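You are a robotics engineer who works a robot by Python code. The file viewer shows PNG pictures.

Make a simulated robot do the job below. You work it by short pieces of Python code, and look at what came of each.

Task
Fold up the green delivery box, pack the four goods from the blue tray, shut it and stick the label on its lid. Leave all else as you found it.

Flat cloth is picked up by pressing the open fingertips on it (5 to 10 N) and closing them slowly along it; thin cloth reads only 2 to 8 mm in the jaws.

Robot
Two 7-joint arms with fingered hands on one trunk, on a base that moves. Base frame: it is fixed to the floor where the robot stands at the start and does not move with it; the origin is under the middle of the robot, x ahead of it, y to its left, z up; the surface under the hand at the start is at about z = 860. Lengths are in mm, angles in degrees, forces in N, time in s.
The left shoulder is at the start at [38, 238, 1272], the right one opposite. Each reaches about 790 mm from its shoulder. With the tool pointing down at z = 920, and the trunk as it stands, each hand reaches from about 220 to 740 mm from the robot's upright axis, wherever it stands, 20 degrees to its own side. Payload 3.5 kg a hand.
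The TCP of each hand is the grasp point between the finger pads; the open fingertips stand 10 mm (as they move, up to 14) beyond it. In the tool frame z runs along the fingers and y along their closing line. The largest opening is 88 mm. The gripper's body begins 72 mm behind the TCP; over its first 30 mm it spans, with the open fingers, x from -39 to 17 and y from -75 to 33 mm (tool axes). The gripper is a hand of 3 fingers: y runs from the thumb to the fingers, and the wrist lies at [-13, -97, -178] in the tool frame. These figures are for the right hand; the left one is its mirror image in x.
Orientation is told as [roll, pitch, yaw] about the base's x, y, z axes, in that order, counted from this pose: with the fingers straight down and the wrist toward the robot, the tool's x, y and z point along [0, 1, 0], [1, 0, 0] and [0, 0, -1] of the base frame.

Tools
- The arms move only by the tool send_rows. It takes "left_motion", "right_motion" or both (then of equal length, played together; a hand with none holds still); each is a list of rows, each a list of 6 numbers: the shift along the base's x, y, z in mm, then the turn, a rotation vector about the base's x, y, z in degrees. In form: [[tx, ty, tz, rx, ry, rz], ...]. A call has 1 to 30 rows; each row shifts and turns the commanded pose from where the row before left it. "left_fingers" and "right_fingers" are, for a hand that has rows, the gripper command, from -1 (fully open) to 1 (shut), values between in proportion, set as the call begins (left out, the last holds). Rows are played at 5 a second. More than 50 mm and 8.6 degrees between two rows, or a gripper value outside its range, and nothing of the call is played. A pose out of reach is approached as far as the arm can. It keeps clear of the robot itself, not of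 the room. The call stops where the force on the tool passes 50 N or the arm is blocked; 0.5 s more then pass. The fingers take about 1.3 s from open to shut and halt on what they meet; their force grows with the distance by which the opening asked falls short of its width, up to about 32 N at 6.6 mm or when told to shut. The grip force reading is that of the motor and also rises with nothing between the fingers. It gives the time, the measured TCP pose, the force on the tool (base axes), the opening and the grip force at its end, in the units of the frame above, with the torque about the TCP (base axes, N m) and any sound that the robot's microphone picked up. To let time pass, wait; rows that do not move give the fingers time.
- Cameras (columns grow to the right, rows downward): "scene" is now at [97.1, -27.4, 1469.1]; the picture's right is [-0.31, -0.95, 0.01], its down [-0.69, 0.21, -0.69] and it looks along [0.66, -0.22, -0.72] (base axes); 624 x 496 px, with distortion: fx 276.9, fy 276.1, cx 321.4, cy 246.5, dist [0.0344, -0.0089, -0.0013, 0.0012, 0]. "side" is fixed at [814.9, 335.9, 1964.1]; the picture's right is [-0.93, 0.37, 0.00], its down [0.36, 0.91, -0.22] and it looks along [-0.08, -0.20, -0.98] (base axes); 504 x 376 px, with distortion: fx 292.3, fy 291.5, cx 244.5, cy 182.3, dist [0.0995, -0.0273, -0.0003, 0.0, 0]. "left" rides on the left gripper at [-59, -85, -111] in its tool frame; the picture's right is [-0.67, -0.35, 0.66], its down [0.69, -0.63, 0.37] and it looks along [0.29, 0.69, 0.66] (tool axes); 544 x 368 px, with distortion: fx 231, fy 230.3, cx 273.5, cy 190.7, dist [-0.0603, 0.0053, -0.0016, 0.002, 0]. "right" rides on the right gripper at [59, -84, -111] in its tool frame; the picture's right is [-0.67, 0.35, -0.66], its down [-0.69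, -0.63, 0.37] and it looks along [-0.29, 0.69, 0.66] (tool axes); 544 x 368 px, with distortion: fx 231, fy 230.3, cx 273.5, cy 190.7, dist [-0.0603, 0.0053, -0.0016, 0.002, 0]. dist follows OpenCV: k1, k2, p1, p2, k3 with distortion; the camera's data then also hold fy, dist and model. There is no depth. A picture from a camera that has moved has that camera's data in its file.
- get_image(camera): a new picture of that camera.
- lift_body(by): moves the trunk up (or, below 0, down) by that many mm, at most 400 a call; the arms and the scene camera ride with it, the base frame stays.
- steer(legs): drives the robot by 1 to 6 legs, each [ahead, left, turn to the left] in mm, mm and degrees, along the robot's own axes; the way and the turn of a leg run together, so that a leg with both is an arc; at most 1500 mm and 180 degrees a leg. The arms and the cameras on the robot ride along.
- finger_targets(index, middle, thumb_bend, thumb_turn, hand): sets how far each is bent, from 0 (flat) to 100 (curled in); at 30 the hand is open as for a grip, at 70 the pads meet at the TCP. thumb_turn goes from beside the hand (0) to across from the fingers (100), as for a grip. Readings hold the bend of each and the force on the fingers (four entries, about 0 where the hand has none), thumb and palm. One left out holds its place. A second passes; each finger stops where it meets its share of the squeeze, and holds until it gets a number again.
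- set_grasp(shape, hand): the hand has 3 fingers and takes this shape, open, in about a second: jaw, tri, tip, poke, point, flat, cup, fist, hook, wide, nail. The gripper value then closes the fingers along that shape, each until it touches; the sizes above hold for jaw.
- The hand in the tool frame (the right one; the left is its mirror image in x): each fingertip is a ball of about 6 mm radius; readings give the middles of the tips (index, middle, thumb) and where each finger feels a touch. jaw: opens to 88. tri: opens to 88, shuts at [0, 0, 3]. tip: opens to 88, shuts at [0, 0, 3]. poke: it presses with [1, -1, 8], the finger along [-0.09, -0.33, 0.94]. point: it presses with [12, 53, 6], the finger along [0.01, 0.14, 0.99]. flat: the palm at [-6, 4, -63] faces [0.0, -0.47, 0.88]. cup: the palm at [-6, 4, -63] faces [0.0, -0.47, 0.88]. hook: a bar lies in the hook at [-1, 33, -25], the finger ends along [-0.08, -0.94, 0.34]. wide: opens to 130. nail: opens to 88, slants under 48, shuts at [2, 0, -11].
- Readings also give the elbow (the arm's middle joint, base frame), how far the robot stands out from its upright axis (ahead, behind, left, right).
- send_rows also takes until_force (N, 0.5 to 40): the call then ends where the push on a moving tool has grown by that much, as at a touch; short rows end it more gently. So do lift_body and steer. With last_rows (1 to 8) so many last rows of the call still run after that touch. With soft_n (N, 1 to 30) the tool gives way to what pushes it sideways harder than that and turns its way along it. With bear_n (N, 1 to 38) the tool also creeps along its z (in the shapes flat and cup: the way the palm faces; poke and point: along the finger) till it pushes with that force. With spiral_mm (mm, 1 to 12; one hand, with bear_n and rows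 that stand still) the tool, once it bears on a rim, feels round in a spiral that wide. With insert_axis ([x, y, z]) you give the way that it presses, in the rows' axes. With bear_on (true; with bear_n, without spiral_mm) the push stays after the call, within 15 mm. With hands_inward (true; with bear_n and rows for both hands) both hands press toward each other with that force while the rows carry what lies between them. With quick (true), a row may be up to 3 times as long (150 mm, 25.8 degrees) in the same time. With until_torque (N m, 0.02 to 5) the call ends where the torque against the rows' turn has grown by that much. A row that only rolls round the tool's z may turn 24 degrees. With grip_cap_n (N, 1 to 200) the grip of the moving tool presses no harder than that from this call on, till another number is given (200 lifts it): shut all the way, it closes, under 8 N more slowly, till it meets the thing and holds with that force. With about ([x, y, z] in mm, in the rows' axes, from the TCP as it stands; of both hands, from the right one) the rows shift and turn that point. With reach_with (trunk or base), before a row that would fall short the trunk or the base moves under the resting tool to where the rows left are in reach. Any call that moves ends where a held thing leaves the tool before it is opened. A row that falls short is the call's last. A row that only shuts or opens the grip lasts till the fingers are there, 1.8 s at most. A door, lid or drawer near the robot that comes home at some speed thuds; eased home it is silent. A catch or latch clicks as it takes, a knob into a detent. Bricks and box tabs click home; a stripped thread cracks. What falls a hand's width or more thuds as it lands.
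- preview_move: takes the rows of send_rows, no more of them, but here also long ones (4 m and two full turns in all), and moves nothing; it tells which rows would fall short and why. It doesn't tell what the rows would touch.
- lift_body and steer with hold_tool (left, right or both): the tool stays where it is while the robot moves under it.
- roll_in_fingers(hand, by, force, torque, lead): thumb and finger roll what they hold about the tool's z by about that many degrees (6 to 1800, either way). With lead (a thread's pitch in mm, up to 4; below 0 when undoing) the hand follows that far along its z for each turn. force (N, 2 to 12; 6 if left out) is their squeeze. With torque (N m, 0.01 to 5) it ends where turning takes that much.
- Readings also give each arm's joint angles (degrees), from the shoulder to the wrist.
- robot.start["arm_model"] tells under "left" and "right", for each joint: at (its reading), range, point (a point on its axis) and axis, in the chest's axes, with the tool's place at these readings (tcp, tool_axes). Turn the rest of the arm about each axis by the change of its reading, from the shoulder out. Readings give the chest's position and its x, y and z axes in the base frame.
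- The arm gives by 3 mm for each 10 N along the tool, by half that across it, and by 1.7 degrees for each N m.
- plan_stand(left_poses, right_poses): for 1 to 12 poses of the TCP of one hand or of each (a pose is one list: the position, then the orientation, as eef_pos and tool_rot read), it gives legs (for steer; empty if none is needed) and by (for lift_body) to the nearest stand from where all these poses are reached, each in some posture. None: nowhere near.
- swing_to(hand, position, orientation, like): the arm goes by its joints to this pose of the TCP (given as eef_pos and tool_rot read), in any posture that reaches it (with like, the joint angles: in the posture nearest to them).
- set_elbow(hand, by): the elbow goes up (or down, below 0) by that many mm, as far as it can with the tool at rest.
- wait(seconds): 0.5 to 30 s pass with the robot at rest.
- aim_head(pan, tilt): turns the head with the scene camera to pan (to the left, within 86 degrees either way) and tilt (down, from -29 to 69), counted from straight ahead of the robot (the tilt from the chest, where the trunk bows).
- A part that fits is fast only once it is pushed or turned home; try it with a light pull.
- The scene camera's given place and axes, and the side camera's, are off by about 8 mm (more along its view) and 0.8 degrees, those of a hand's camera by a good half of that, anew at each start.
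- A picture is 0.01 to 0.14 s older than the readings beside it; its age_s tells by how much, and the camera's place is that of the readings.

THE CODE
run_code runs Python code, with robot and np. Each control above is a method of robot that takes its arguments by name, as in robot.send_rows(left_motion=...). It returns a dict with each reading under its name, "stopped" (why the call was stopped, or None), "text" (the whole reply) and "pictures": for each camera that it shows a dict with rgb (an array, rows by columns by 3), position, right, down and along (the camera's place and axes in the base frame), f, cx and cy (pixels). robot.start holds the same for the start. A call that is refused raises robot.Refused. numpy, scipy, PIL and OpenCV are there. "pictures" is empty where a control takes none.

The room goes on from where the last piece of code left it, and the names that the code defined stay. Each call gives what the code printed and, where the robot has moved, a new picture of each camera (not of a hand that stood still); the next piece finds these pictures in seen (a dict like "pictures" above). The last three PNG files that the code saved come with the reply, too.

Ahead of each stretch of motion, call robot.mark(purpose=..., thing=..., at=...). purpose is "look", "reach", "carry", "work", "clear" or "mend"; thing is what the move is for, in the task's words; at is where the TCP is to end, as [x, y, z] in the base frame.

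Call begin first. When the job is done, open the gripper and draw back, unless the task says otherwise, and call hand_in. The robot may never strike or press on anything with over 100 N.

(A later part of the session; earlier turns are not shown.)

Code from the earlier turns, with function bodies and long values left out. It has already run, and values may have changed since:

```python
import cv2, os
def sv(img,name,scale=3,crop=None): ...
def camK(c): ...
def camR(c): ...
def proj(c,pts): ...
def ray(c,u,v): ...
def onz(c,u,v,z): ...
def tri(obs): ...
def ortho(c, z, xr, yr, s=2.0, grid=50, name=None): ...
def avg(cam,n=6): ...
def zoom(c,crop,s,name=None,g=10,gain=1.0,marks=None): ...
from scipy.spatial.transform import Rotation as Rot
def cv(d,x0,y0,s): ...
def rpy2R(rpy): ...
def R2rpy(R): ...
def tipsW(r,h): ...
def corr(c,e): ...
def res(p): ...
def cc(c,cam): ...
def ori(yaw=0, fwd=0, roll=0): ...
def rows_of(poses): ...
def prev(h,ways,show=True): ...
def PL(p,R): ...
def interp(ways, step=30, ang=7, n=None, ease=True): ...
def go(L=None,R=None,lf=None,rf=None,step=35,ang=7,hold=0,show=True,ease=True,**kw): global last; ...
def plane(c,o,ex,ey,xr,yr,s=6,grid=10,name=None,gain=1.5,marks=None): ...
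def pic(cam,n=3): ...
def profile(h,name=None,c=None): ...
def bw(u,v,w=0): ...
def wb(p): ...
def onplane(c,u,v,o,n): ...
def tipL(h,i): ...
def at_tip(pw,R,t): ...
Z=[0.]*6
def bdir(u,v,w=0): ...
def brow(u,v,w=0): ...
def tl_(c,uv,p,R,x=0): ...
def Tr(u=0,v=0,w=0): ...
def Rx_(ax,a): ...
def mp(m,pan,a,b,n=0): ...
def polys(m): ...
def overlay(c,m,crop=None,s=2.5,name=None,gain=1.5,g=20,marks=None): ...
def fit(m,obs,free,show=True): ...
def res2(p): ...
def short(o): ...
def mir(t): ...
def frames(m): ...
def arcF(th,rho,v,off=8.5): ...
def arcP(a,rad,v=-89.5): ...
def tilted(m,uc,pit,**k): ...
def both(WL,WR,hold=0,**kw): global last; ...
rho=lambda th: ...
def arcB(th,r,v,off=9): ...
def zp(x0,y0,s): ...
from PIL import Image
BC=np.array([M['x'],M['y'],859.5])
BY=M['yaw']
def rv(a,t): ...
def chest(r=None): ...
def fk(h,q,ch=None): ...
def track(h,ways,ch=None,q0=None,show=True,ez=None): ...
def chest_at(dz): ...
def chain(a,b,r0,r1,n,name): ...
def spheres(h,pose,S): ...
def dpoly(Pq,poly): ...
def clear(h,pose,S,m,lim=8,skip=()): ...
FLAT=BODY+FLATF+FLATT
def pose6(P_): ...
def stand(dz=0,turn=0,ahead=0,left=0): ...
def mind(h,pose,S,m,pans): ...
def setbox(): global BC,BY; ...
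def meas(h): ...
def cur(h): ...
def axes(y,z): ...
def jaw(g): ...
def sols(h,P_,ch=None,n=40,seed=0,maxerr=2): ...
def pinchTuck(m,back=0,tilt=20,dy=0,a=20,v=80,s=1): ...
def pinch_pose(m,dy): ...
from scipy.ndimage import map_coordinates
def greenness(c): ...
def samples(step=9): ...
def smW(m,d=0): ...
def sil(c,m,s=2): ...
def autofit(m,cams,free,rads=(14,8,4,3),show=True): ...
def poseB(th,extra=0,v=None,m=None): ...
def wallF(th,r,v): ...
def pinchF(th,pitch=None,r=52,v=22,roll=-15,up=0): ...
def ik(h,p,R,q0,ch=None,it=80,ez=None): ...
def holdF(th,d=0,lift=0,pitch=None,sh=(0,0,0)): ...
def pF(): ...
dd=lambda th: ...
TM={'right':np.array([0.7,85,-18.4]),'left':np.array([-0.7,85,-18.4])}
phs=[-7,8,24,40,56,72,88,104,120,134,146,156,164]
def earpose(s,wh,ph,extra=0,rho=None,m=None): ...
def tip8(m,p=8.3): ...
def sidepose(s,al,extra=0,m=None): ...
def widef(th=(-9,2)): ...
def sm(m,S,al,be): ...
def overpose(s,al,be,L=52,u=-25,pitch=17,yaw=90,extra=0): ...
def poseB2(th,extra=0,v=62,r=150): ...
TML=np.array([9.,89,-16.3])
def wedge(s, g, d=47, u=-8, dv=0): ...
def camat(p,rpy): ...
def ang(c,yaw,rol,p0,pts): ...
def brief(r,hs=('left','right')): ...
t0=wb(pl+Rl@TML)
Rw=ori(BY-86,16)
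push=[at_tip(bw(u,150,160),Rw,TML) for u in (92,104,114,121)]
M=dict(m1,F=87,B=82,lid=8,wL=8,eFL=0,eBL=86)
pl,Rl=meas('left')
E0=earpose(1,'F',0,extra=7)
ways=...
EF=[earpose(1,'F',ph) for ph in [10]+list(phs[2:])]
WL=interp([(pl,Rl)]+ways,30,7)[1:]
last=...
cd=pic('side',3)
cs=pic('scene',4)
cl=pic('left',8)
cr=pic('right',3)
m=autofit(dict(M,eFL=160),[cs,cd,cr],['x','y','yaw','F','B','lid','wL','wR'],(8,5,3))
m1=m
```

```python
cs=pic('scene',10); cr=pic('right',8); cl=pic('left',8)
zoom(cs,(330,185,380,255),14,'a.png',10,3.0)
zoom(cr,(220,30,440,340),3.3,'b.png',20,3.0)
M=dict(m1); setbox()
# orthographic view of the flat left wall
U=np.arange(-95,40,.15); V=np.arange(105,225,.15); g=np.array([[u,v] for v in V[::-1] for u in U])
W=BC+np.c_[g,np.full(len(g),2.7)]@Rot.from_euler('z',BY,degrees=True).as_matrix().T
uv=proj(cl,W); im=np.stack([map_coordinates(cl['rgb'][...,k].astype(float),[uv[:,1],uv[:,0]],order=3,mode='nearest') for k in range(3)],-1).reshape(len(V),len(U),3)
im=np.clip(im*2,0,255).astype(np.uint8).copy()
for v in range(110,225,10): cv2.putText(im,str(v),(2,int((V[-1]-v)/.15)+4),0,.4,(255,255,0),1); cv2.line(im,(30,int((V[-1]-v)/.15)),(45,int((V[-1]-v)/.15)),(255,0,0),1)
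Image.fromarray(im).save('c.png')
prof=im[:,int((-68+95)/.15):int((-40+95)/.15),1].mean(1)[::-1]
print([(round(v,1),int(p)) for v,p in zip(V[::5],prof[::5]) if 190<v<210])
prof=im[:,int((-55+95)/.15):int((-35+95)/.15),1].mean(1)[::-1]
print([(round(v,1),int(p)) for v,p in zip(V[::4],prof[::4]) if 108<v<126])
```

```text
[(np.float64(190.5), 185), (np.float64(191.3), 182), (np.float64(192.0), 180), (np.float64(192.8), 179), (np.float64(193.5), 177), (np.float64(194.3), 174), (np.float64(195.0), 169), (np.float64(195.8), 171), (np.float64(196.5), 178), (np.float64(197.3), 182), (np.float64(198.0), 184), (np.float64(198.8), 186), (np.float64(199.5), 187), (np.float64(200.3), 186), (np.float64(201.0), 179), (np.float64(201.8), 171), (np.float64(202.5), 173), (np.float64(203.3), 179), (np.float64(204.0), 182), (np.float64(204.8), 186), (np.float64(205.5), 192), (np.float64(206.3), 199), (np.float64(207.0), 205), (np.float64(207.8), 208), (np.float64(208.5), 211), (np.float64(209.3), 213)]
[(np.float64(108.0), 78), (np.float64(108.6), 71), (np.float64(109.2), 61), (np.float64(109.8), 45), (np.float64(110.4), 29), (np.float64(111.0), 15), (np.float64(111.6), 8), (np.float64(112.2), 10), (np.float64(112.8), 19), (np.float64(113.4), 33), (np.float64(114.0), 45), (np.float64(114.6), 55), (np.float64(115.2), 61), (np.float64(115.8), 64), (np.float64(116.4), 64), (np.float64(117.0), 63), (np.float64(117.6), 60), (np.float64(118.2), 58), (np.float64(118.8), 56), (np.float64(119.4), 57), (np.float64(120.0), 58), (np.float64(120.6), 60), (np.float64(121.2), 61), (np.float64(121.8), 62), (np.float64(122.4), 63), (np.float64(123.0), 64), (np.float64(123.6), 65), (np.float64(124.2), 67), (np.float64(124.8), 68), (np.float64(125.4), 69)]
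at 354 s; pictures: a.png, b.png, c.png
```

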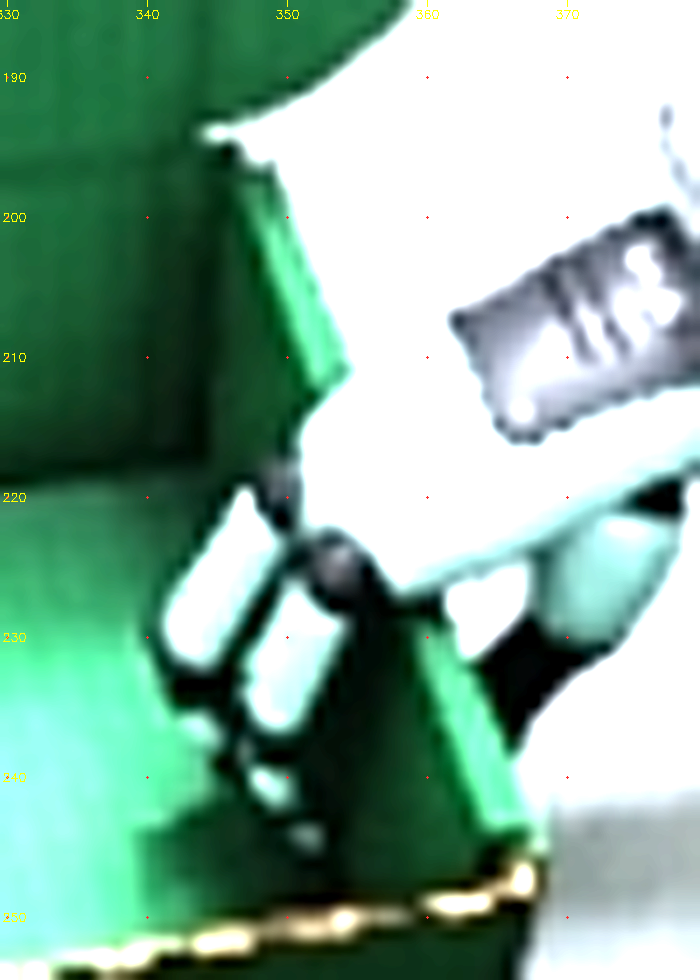

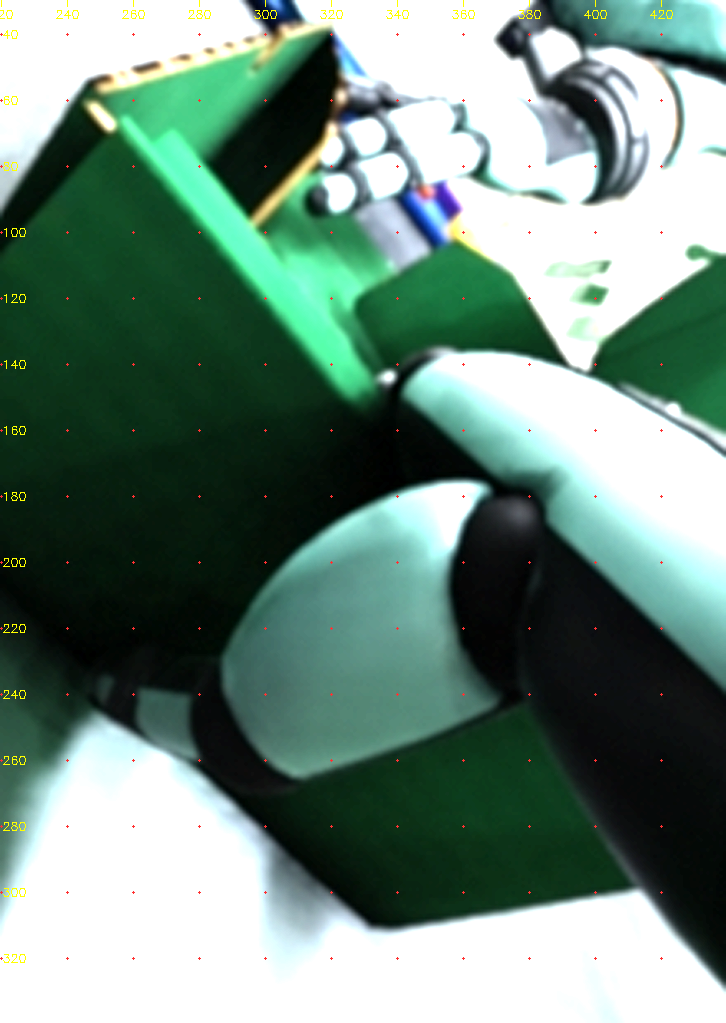

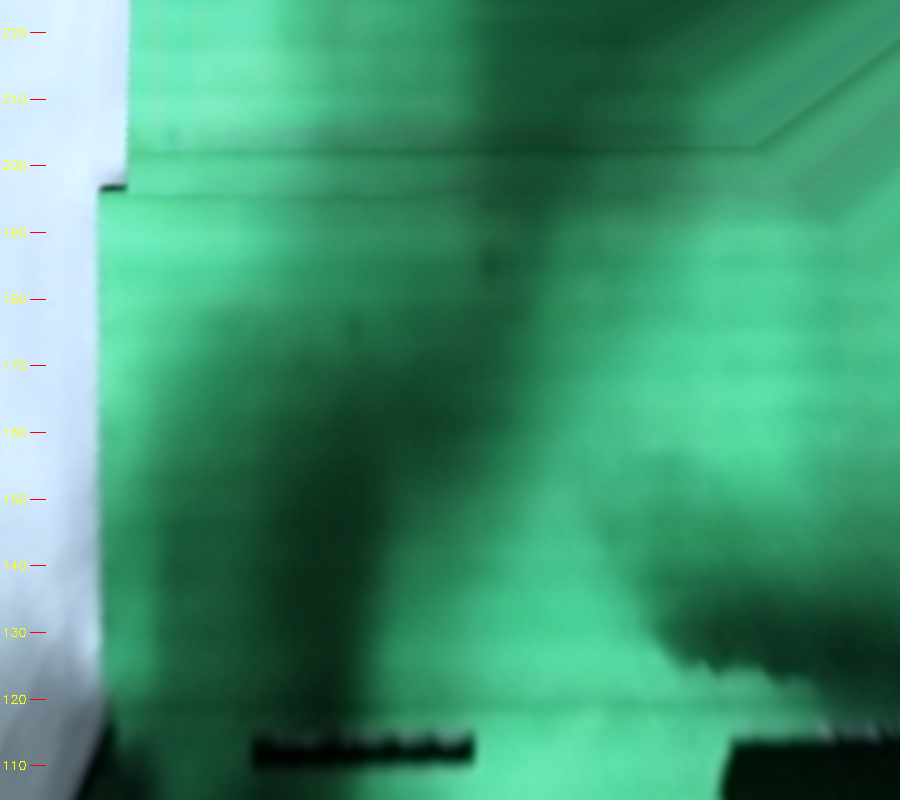

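```python
overlay(cr,M,(310,80,410,160),10,'a.png',3.0,10)
overlay(cr,dict(M,B=85,lid=-2),(310,80,410,160),10,'b.png',3.0,10)
cd=pic('side',8); overlay(cd,M,(230,60,340,200),7,'c.png',1.8,10)
```

```text
at 354 s; pictures: a.png, b.png, c.png
```

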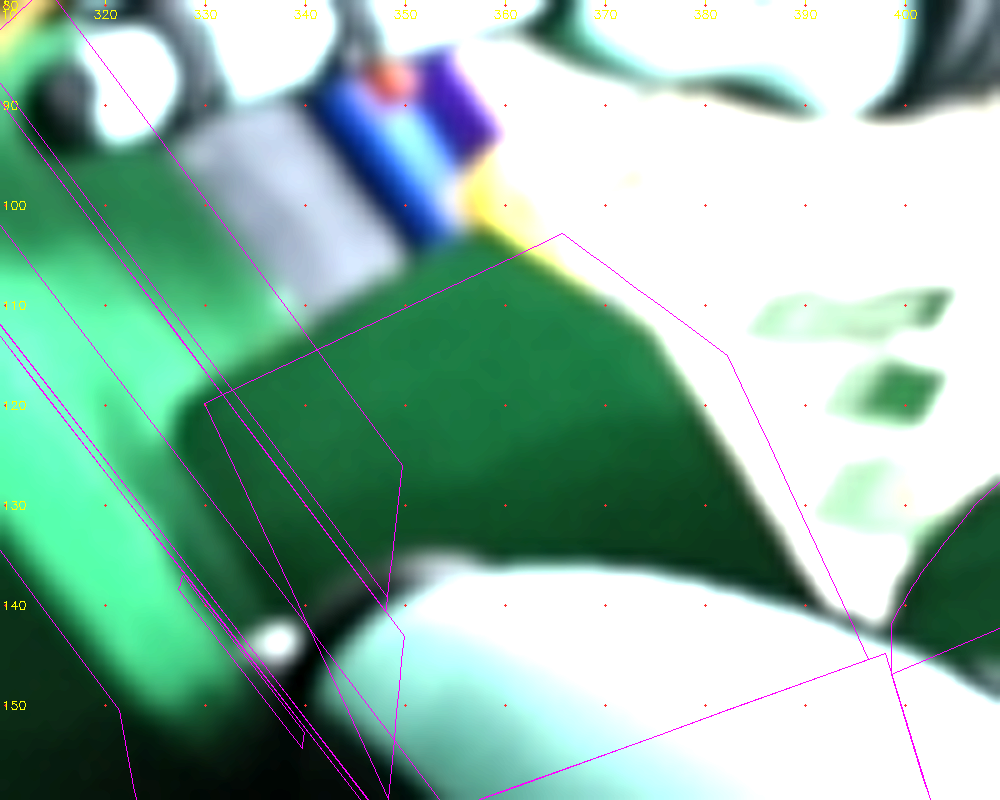

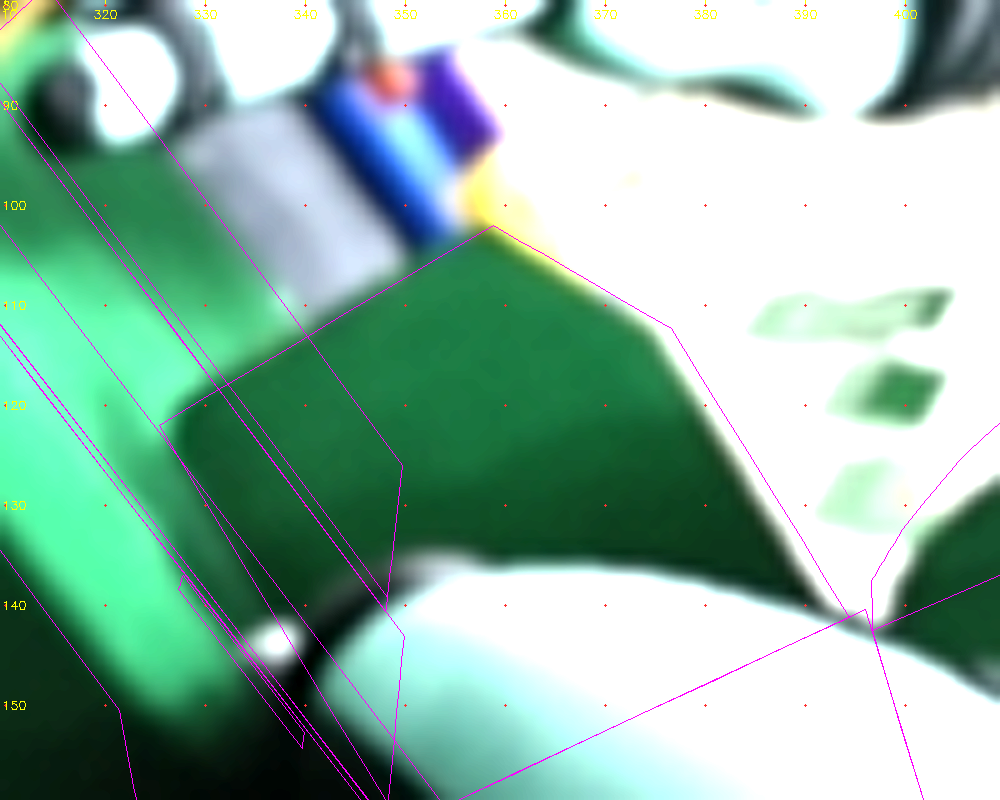

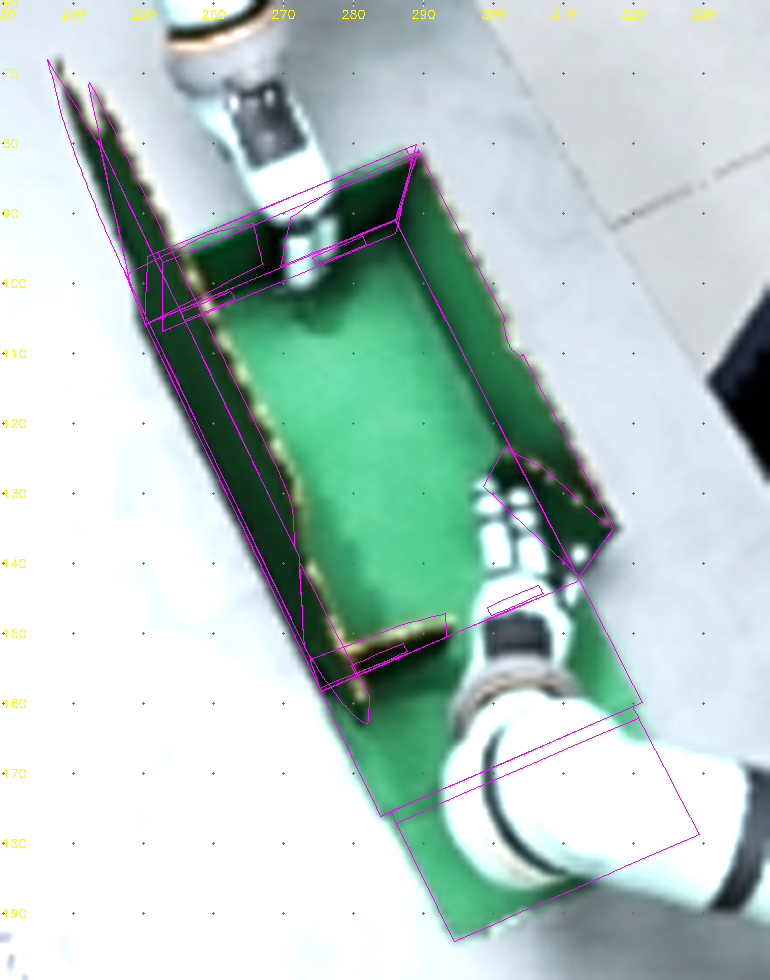

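```python
M=dict(m1,B=85.5,lid=-2.5,F=88,eFL=87,eBL=86,sR=90,iR=90,oR=90); setbox()
pl,Rl=meas('left')
w1=[at_tip(bw(-38,100,50),ori(BY-106,8),TML),at_tip(bw(-30,142,54),ori(BY-94,9),TML)]
w2=[at_tip(bw(-60,205,54),ori(BY-74,14),TML),at_tip(bw(-108,250,36),ori(BY-54,20),TML)]
print([clear('left',P_,FLAT,dict(M,eFL=160),7) for P_ in interp([(pl,Rl)]+w1+w2,15,7)])
track('left',w1+w2)
WL=interp([(pl,Rl)]+w1+w2,22,7)[1:]; print(len(WL))
robot.mark(purpose='reach',thing='left side wall of the green delivery box',at=[float(x) for x in w2[-1][0]])
last=robot.send_rows(left_motion=rows_of([(pl,Rl)]+WL[:5])); brief(last,())
rr=[[0,0,4.,0,0,0]]*3+[Z]*(len(WL)-8)
last=robot.send_rows(left_motion=rows_of(WL[4:]),right_motion=rr,right_fingers=0.3); brief(last)
cd=pic('side',3); cs=pic('scene',6); cl=pic('left',4); cr=pic('right',3)
zoom(cs,(170,80,420,330),4.2,'a.png',20,2.2)
zoom(cr,(120,10,460,368),3,'b.png',20,2.5)
```

```text
[{'index-eFL': 1}, {'index-eFL': 4}, {}, {}, {}, {}, {}, {}, {}, {}, {}, {}, {}, {}, {}, {}, {}, {}, {}, {}]
[478 135 881] q [ 42  44 -33  80 127 -94 -46] err 0 0.0 elb [ 268  388 1045] wr [ 520  249 1044]
[466 178 883] q [ 32  52 -27  89 123 -85 -42] err 0 0.0 elb [ 228  431 1044] wr [ 484  301 1044]
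[406 230 876] q [  6  60 -13 108 114 -63 -38] err 0 0.0 elb [ 118  488 1043] wr [ 377  364 1025]
[336 254 850] q [-22  53  -1 122  97 -42 -37] err 0 0.0 elb [ -10  487 1034] wr [253 382 984]
13
t 355.5 stopped: None
  > right_still pressing with: 32
  > right_touch: [[4.7, 7.4, 2.0], [-8.8, 8.4, 0.7], [0.9, -0.8, 2.2]]
t 358.2 stopped: None
left pos [335.3, 251.5, 851.7] rot [-0.1, -19.7, -52.1] F [0.4, 0.5, 0.3] T [-0.01, 0.02, 0.0] w 0.2 gf 0.0 flat
   bend [0.0, 0.0, 32.0, 0.0] ff [0.0, 0.0, 0.0, 0.0, 0.0, 0.0] tips [[-10.2, 81.2, -19.8], [9.2, 89.1, -16.9], [-34.0, 47.9, -40.4]] 
   tipsW [[370.1, 190.2, 897.7], [390.6, 195.5, 897.6], [327.9, 205.8, 905.9]] elbow [-17.5, 477.2, 1028.1] q [-22.7, 51.2, 0.6, 123.0, 95.9, -44.8, -35.5]
right pos [501.0, -172.9, 875.1] rot [-0.3, -6.1, 93.8] F [-0.4, -1.3, 6.3] T [0.13, 0.07, 0.0] w 44.6 gf 0.0 wide
   bend [50.0, 49.0, 50.0, 100.0] ff [0.0, 0.0, 0.0, 0.0, 0.0, 6.0] tips [[5.5, 27.1, 2.5], [-9.0, 28.8, 3.8], [-0.2, -28.5, 3.0]] 
   tipsW [[493.7, -146.1, 875.5], [508.1, -143.3, 874.4], [503.1, -200.8, 869.1]] elbow [241.5, -366.3, 1060.3] q [55.2, 32.1, -39.7, 61.3, 123.8, -93.5, -49.7]
at 358 s; pictures: scene, right, left, side, a.png, b.png
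```

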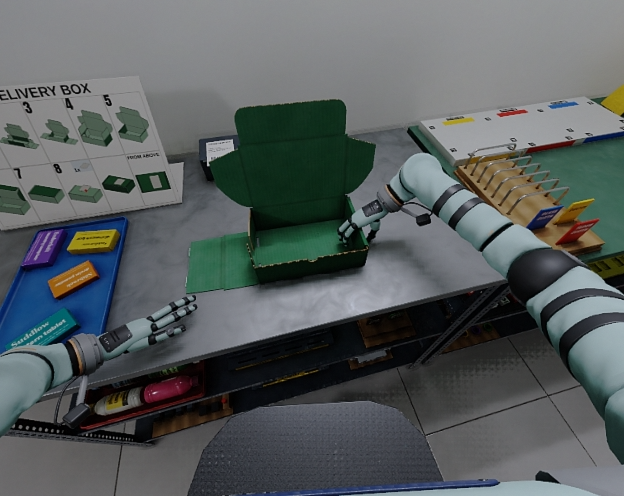

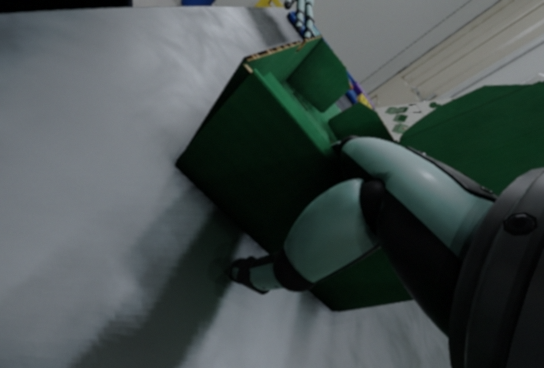

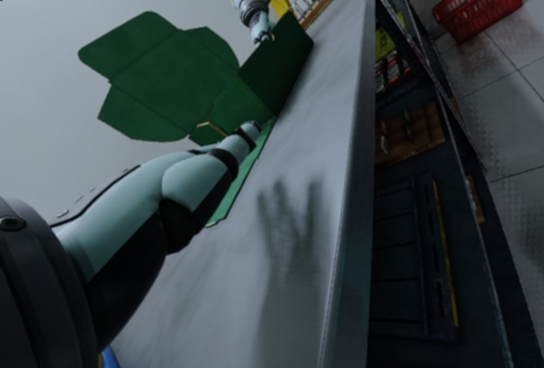

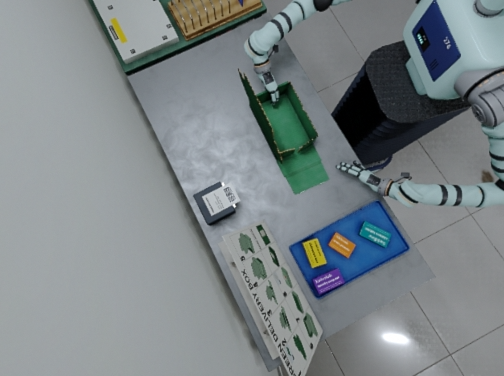

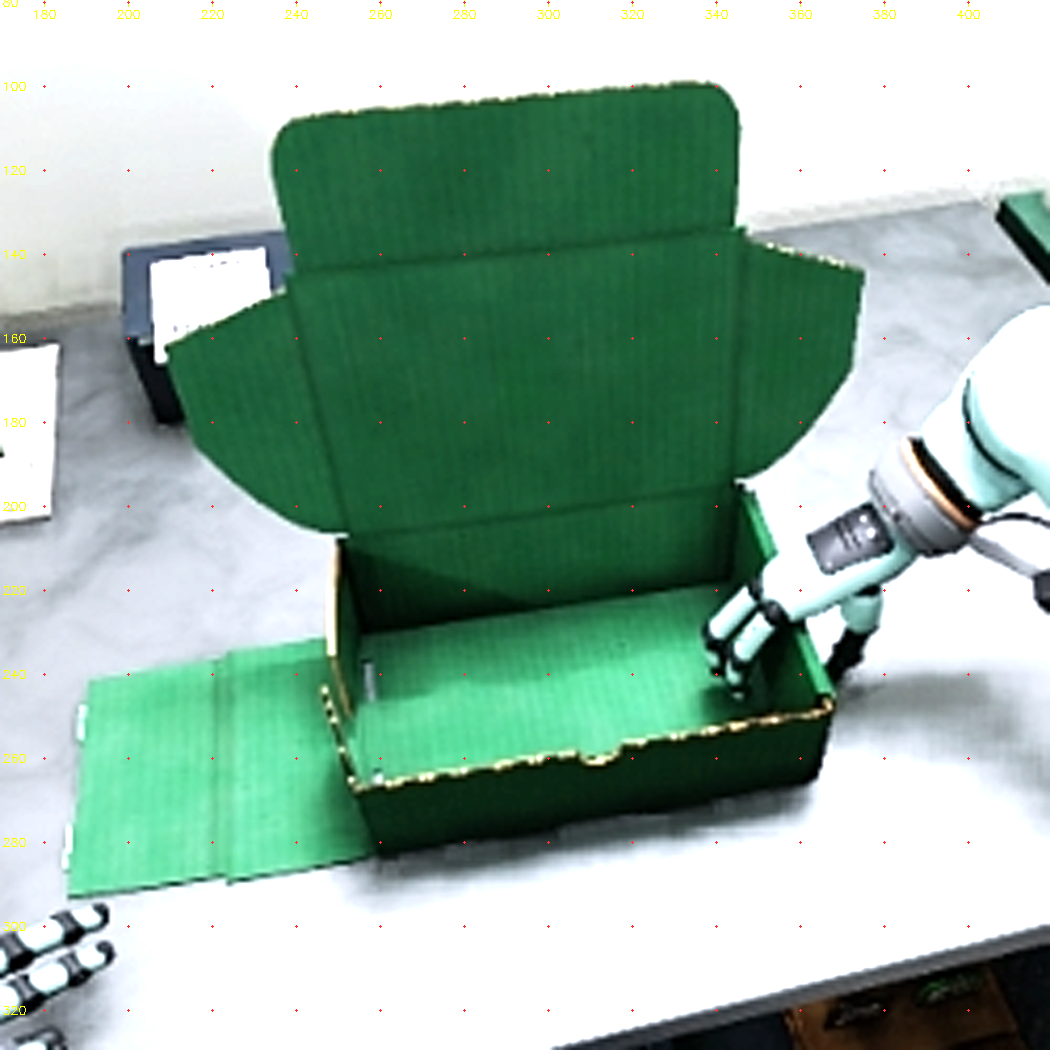

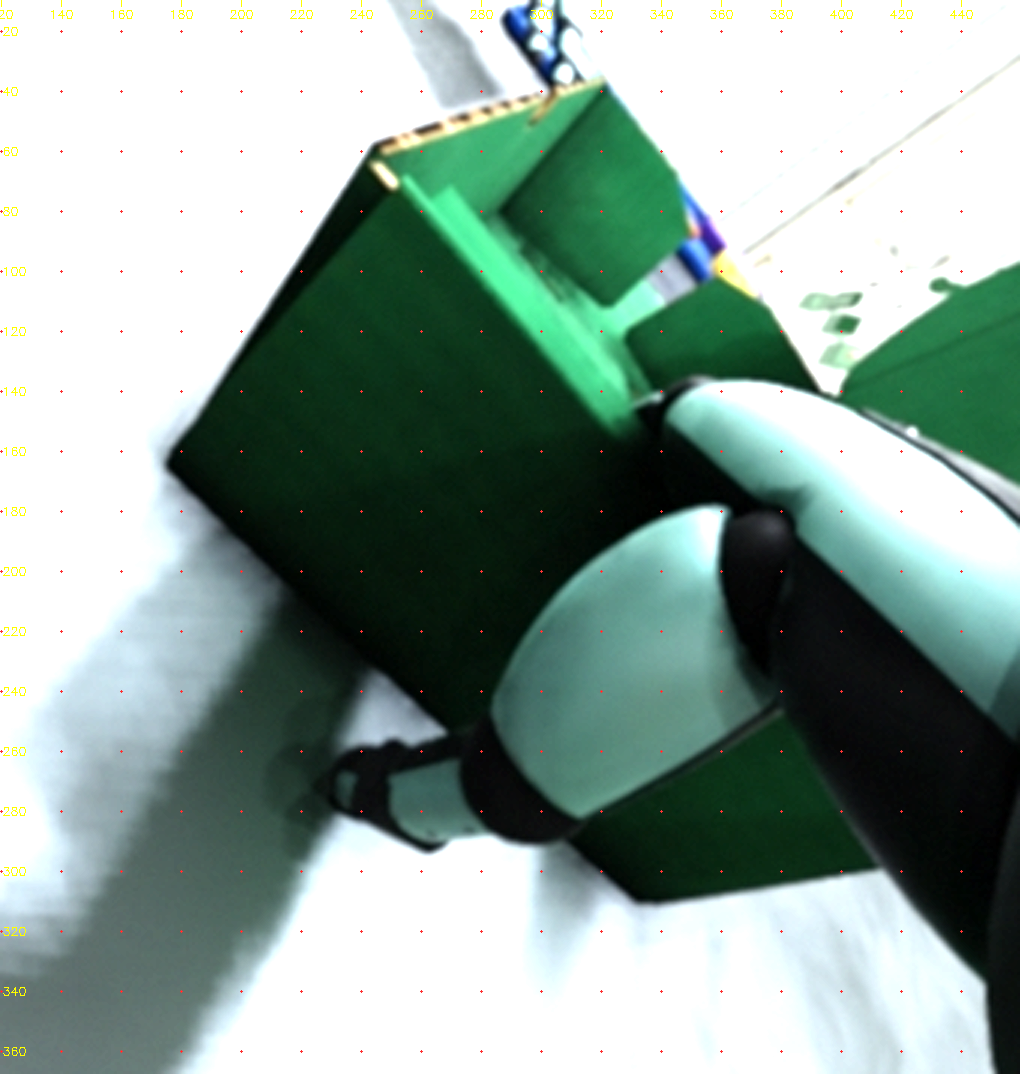

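```python
robot.mark(purpose='work',thing='green delivery box (tip it to get under the left side wall)',at=[501.,-175.,876.])
last=robot.send_rows(right_motion=[Z]*2,right_fingers=1,grip_cap_n=200); brief(last,('right',))
Pflat=cur('right')
def tilt(a,P=None):
    P=P or Pflat; E=bw(0,-122.5,0); T=rv(bdir(1,0,0),np.radians(a)); return (E+T@(P[0]-E),T@P[1])
def mt(a,**k): return dict(M,rol=a,y=M['y']-122.5*(1-np.cos(np.radians(a))),z=863+122.5*np.sin(np.radians(a)),**k)
last=robot.send_rows(right_motion=rows_of([Pflat]+[tilt(a) for a in (1.5,4,7,9.5,10.5)])); brief(last,('right',))
cd=pic('side',3); cs=pic('scene',4); cl=pic('left',4); cr=pic('right',3)
m=autofit(mt(10),[cs,cd,cl],['x','y','z','rol','yaw','oL','lid','wL','wR'],(12,8,5,3))
overlay(cs,m,(150,70,420,330),4,'a.png',2.0)
overlay(cl,m,(80,0,400,300),3.2,'c.png',2.0)
m1=m
```

```text
t 360.8 stopped: None
right pos [501.0, -173.2, 874.8] rot [-0.3, -6.1, 93.8] F [0.3, -1.3, 4.7] T [0.09, 0.09, -0.06] w 5.2 gf 31.5 wide
   bend [65.0, 65.0, 73.0, 100.0] ff [18.2, 9.0, 0.0, 0.1, 27.6, 10.7] tips [[5.2, 12.1, 2.9], [-8.4, 11.9, 3.4], [0.7, -4.0, 2.2]] 
   tipsW [[495.0, -161.2, 873.2], [508.6, -160.5, 872.7], [500.6, -177.0, 872.2]] elbow [241.5, -366.3, 1060.3] q [55.2, 32.1, -39.7, 61.3, 123.7, -93.4, -49.7]
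  > left_mean force: [-0.06, 0.06, -0.05]
  > right_mean force: [0.35, -1.45, 6.11]
  > right_touch: [[4.9, 8.0, 2.8], [-8.4, 9.6, 1.4], [-0.1, -1.4, 2.2]]
t 362.2 stopped: None
right pos [501.6, -175.4, 873.8] rot [-0.6, -16.6, 93.9] F [0.1, 1.5, 5.3] T [-0.1, -0.01, -0.04] w 4.9 gf 32.2 wide
   bend [65.0, 65.0, 72.0, 100.0] ff [19.3, 9.6, 0.1, 0.0, 28.7, 9.1] tips [[5.7, 10.3, 3.4], [-7.7, 11.4, 3.2], [0.7, -4.0, 2.2]] 
   tipsW [[495.2, -165.0, 873.4], [508.5, -163.1, 874.1], [501.1, -178.6, 870.5]] elbow [239.6, -362.0, 1049.0] q [53.1, 30.5, -34.5, 54.6, 132.2, -96.4, -57.5]
  > right_touch: [[6.5, 8.9, 3.5], [-8.3, 8.3, 2.2], [0.3, -0.9, 1.3]]
{'x': 509.1, 'y': -51.5, 'z': 883.3, 'rol': 9.3, 'yaw': 2.6, 'oL': -0.4, 'lid': -2.6, 'wL': -1.0, 'wR': -1.1} n 698 med 0.64
at 362 s; pictures: scene, right, side, a.png, c.png
```

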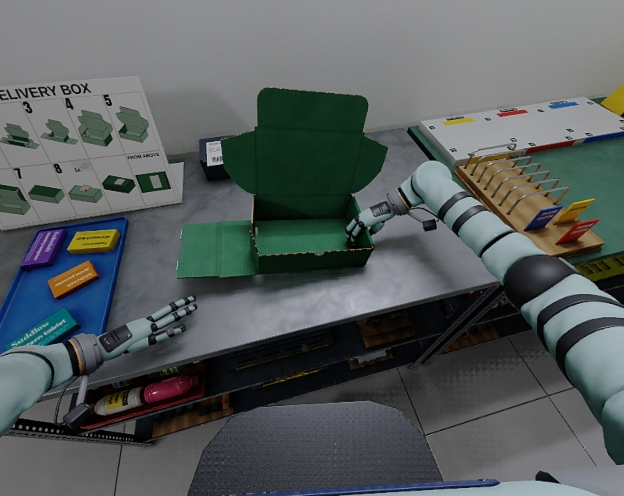

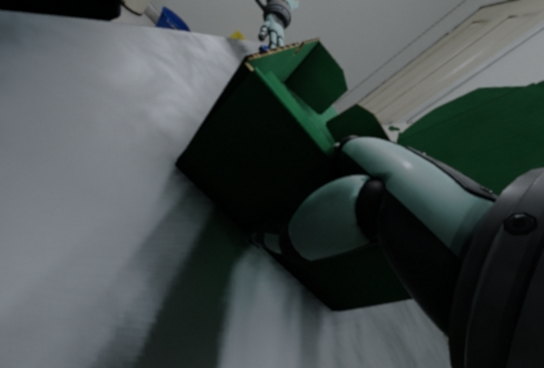

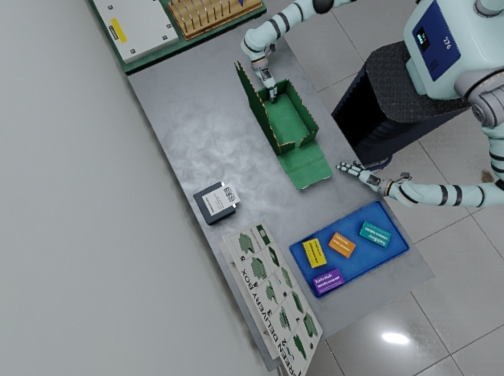

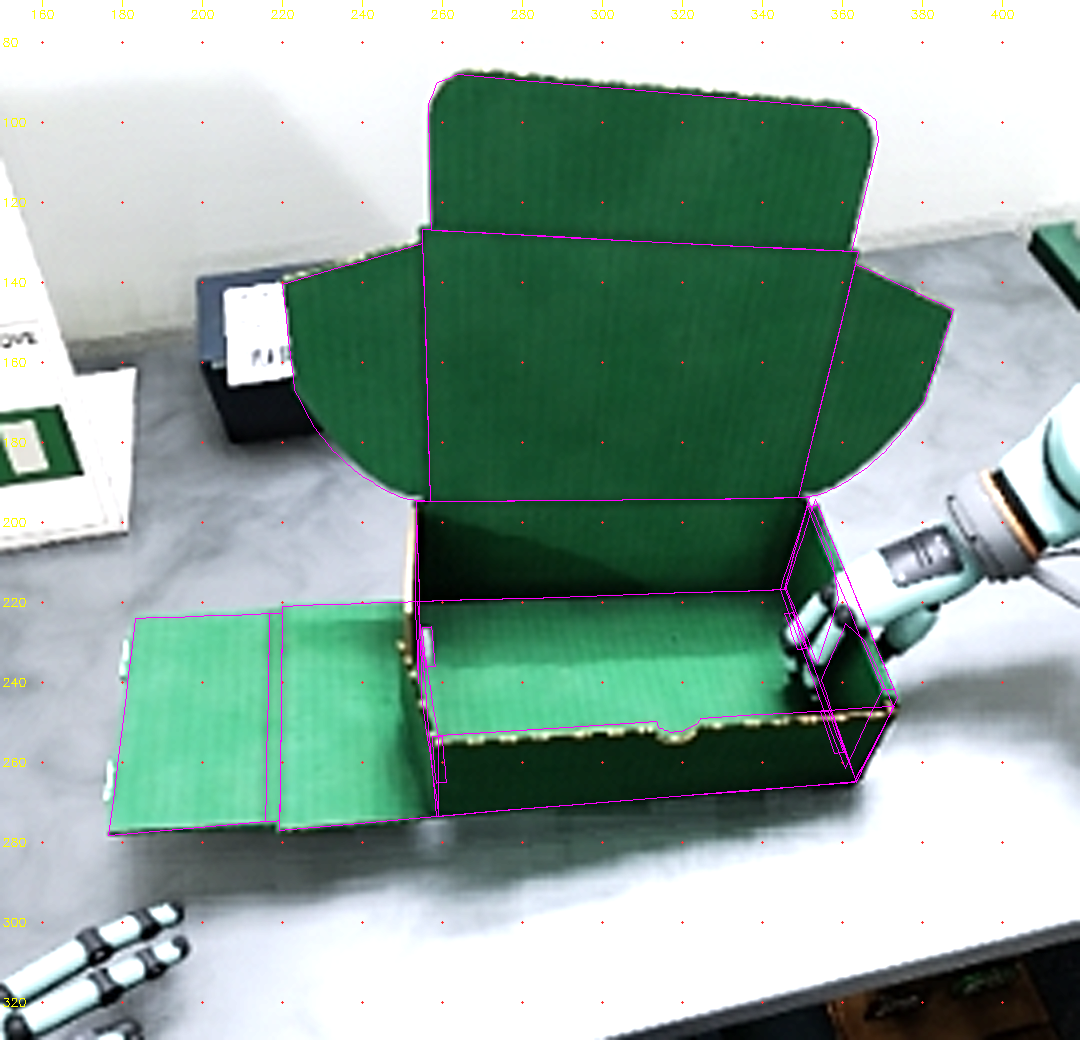

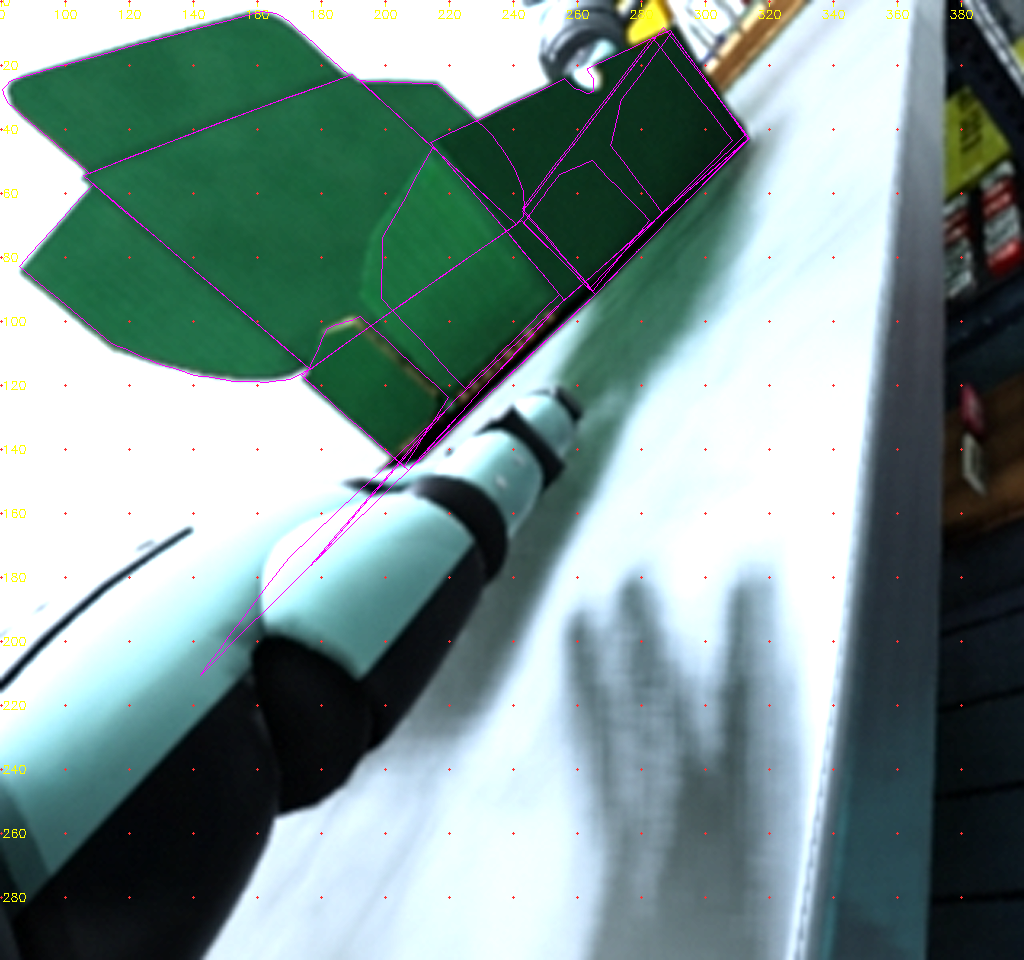

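```python
M=dict(M,x=508,y=-49.8,yaw=2.3,wL=2,eFL=85); setbox()
def sp(a,al,extra=0):
    m=mt(a,oL=al); aw=a+al; n=frames(m)['iL'][:3,2]
    R=ori(BY-np.interp(aw,[8,30,60,85],[54,62,80,90]),np.interp(aw,[8,30,60,90],[21,24,20,15]),0)
    c=mp(m,'iL',np.interp(aw,[8,30,75],[-46,-36,-10]),np.interp(aw,[8,45,90],[30,26,30]))
    for off in np.arange(50,4,-0.5):
        P_=at_tip(c-n*off,R,TM['left'])
        if mind('left',P_,FLAT,m,('iL','sL','oL'))<=0: break
    return at_tip(c-n*(off+extra),R,TM['left']),m
seq=[(9.3,0),(8.3,4),(6.5,10),(4,18),(1.8,26),(0.5,34),(0,42),(0,50),(0,58),(0,65),(0,72),(0,78),(0,83),(0,87)]
pl,Rl=meas('left')
ent=[sp(9.3,0,12)[0]]
print([clear('left',P_,FLAT,mt(9.3),9) for P_ in interp([(pl,Rl)]+ent,12,7)])
SP=[sp(*q) for q in seq]
for (P_,m),q in zip(SP,seq): print(q,np.round(wb(P_[0]+P_[1]@TM['left'])),clear('left',P_,FLAT,m,12))
track('left',ent+[s[0] for s in SP[::3]]+[SP[-1][0]])
print(short(prev('left',ent+[s[0] for s in SP],False)))
```

```text
[{}, {}, {}, {}, {}, {}, {}, {}, {}]
(9.3, 0) [-45. 233.  51.] {'index-iL': 0, 'middle-iL': 2}
(8.3, 4) [-44. 233.  53.] {'middle-iL': 2, 'index-iL': 0}
(6.5, 10) [-42. 232.  54.] {'index-iL': 0, 'middle-iL': 2}
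(4, 18) [-40. 230.  54.] {'thumb-iL': 11, 'index-iL': 0, 'middle-iL': 2}
(1.8, 26) [-37. 226.  55.] {'thumb-iL': 11, 'middle-iL': 2, 'index-iL': 0}
(0.5, 34) [-33. 219.  62.] {'thumb-iL': 11, 'middle-iL': 1, 'index-iL': 0}
(0, 42) [-29. 210.  72.] {'index-iL': 0, 'middle-iL': 0}
(0, 50) [-24. 200.  83.] {'index-iL': 2, 'middle-iL': 0}
(0, 58) [-20. 189.  93.] {'index-iL': 3, 'middle-iL': 0}
(0, 65) [-16. 179. 101.] {'middle-iL': 0, 'index-iL': 5}
(0, 72) [-12. 167. 108.] {'middle-iL': 0, 'index-iL': 6}
(0, 78) [-10. 157. 113.] {'middle-iL': 0, 'index-iL': 7}
(0, 83) [-10. 148. 116.] {'middle-iL': 0, 'index-iL': 8}
(0, 87) [-10. 140. 118.] {'middle-iL': 0, 'index-iL': 9}
[409 241 851] q [ -7  50  -5 112  97 -47 -33] err 0 0.0 elb [  56  471 1005] wr [324 371 982]
[409 239 863] q [ -7  51  -5 114  96 -47 -30] err 0 0.0 elb [  58  475 1010] wr [324 369 994]
[421 238 863] q [ -3  51  -6 109 106 -51 -39] err 0 0.0 elb [  74  472 1008] wr [345 378 989]
[443 225 882] q [  7  53  -9 102 117 -61 -43] err 0 0.0 elb [ 122  470 1017] wr [ 393  375 1009]
[472 202 916] q [ 23  55 -17  94 126 -75 -42] err 0 0.0 elb [ 191  457 1040] wr [ 458  352 1052]
[489 174 934] q [ 34  53 -23  89 129 -82 -39] err 0 0.0 elb [ 234  437 1054] wr [ 494  317 1078]
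[490 167 937] q [ 35  53 -24  89 128 -83 -38] err 0 0.0 elb [ 240  433 1056] wr [ 497  308 1082]
every row is in reach
at 362 s; pictures: scene, side
```

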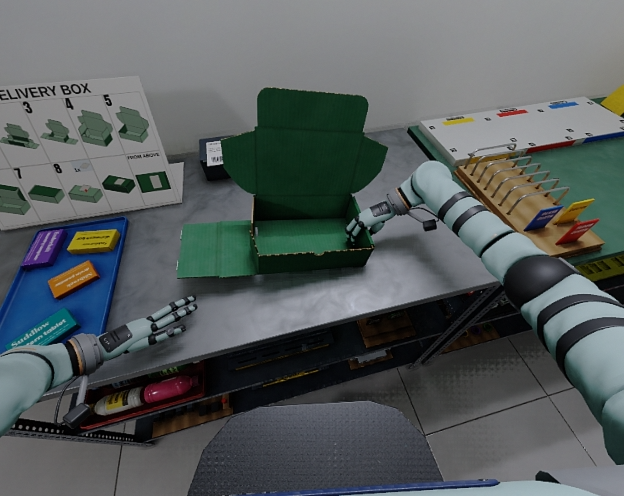

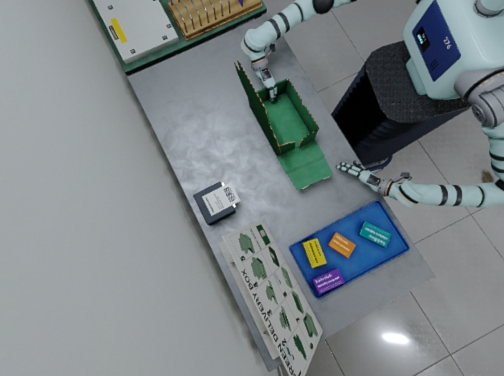

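```python
WL=interp([(pl,Rl)]+ent,22,7)[1:]; n0=len(WL)
WL+=[s[0] for s in SP[:6]]
WR=[tilt(10.5)]*n0+[tilt(a*10.5/9.3) if a>0.6 else tilt(0) for a,al in seq[:6]]
robot.mark(purpose='work',thing='left side wall of the green delivery box',at=[float(x) for x in SP[-1][0][0]])
last=robot.send_rows(left_motion=rows_of([(pl,Rl)]+WL),right_motion=rows_of([tilt(10.5)]+WR)); brief(last)
if not last['stopped'] and sum(last['left_finger forces'])<3.5:
    last=robot.send_rows(left_motion=rows_of([s[0] for s in SP[5:]])); brief(last)
cd=pic('side',3); cs=pic('scene',4); cl=pic('left',4); cr=pic('right',3)
m=autofit(dict(M,oL=80,sL=12,iL=12),[cs,cd,cr],['x','y','yaw','oL','iL','lid','wL','wR'],(10,6,4,3))
overlay(cs,m,(170,80,420,330),4.2,'a.png',2.0)
overlay(cr,m,(220,0,460,200),4.4,'b.png',2.5)
overlay(cl,m,(80,0,544,368),2.3,'c.png',2.0)
m1=m
```

```text
t 364.8 stopped: None
left pos [432.3, 232.7, 869.9] rot [-0.1, -23.4, -62.4] F [0.0, 0.6, -1.6] T [0.08, 0.02, -0.01] w 0.2 gf 0.0 flat
   bend [2.0, 2.0, 32.0, 0.0] ff [0.1, 1.4, 0.0, 0.0, 0.0, 0.0] tips [[-8.4, 78.0, -16.2], [9.3, 87.5, -13.0], [-34.0, 47.9, -40.4]] 
   tipsW [[455.1, 171.1, 915.8], [475.4, 170.4, 916.6], [415.2, 192.3, 926.1]] elbow [98.4, 468.0, 1009.8] q [1.4, 51.9, -6.8, 104.9, 113.5, -56.5, -43.6]
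right pos [502.1, -172.3, 874.7] rot [-0.1, -6.7, 93.9] F [-0.5, -1.2, 8.8] T [0.37, 0.01, -0.05] w 4.5 gf 32.3 wide
   bend [65.0, 65.0, 72.0, 100.0] ff [20.4, 10.4, 0.0, 0.0, 27.8, 11.4] tips [[5.3, 12.5, 3.1], [-7.7, 11.4, 3.2], [0.7, -4.0, 2.2]] 
   tipsW [[495.9, -159.9, 873.1], [509.0, -160.1, 872.9], [501.7, -176.1, 872.0]] elbow [243.4, -367.0, 1058.2] q [55.0, 31.9, -39.1, 60.7, 124.2, -93.9, -50.1]
  > left_touch: [-, [6.1, 90.9, -20.0], -]
  > right_touch: [[6.2, 9.3, 3.5], [-7.5, 9.1, 2.9], [0.0, -0.1, 2.0]]
t 366.9 stopped: None
left pos [489.2, 169.6, 935.7] rot [-0.3, -15.6, -87.7] F [0.4, 0.7, 0.2] T [-0.05, 0.02, 0.01] w 0.2 gf 0.1 flat
   bend [1.0, 0.0, 32.0, 0.0] ff [0.0, 0.8, 0.0, 0.1, 0.0, 0.0] tips [[-9.2, 78.2, -17.0], [10.2, 89.1, -16.4], [-34.0, 47.9, -40.4]] 
   tipsW [[482.9, 98.6, 973.1], [502.7, 88.7, 975.4], [456.9, 133.0, 987.7]] elbow [238.0, 433.5, 1055.1] q [34.5, 53.2, -23.5, 90.2, 128.8, -83.2, -37.9]
right pos [502.1, -172.0, 874.7] rot [-0.2, -6.3, 93.9] F [0.0, 0.9, 9.4] T [0.07, -0.01, 0.02] w 5.0 gf 32.2 wide
   bend [65.0, 65.0, 72.0, 100.0] ff [19.6, 9.6, 0.1, 0.0, 28.2, 10.5] tips [[4.8, 12.6, 2.7], [-7.7, 11.4, 3.2], [0.8, -3.6, 1.9]] 
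   tipsW [[496.4, -159.5, 873.4], [509.0, -159.8, 872.8], [501.5, -175.4, 872.4]] elbow [243.8, -370.1, 1061.9] q [55.1, 32.0, -39.4, 61.1, 123.9, -93.8, -49.7]
  > left_touch: [-, [6.1, 94.6, -16.0], -]
  > right_touch: [[5.1, 9.8, 3.3], [-8.3, 7.5, 2.5], [0.7, -1.0, 2.2]]
{'x': 509.1, 'y': -47.3, 'yaw': 1.6, 'oL': 80.8, 'iL': 17.7, 'lid': -4.1, 'wL': -1.7, 'wR': 1.1} n 657 med 0.62
at 367 s; pictures: scene, right, left, side, a.png, b.png, c.png
```

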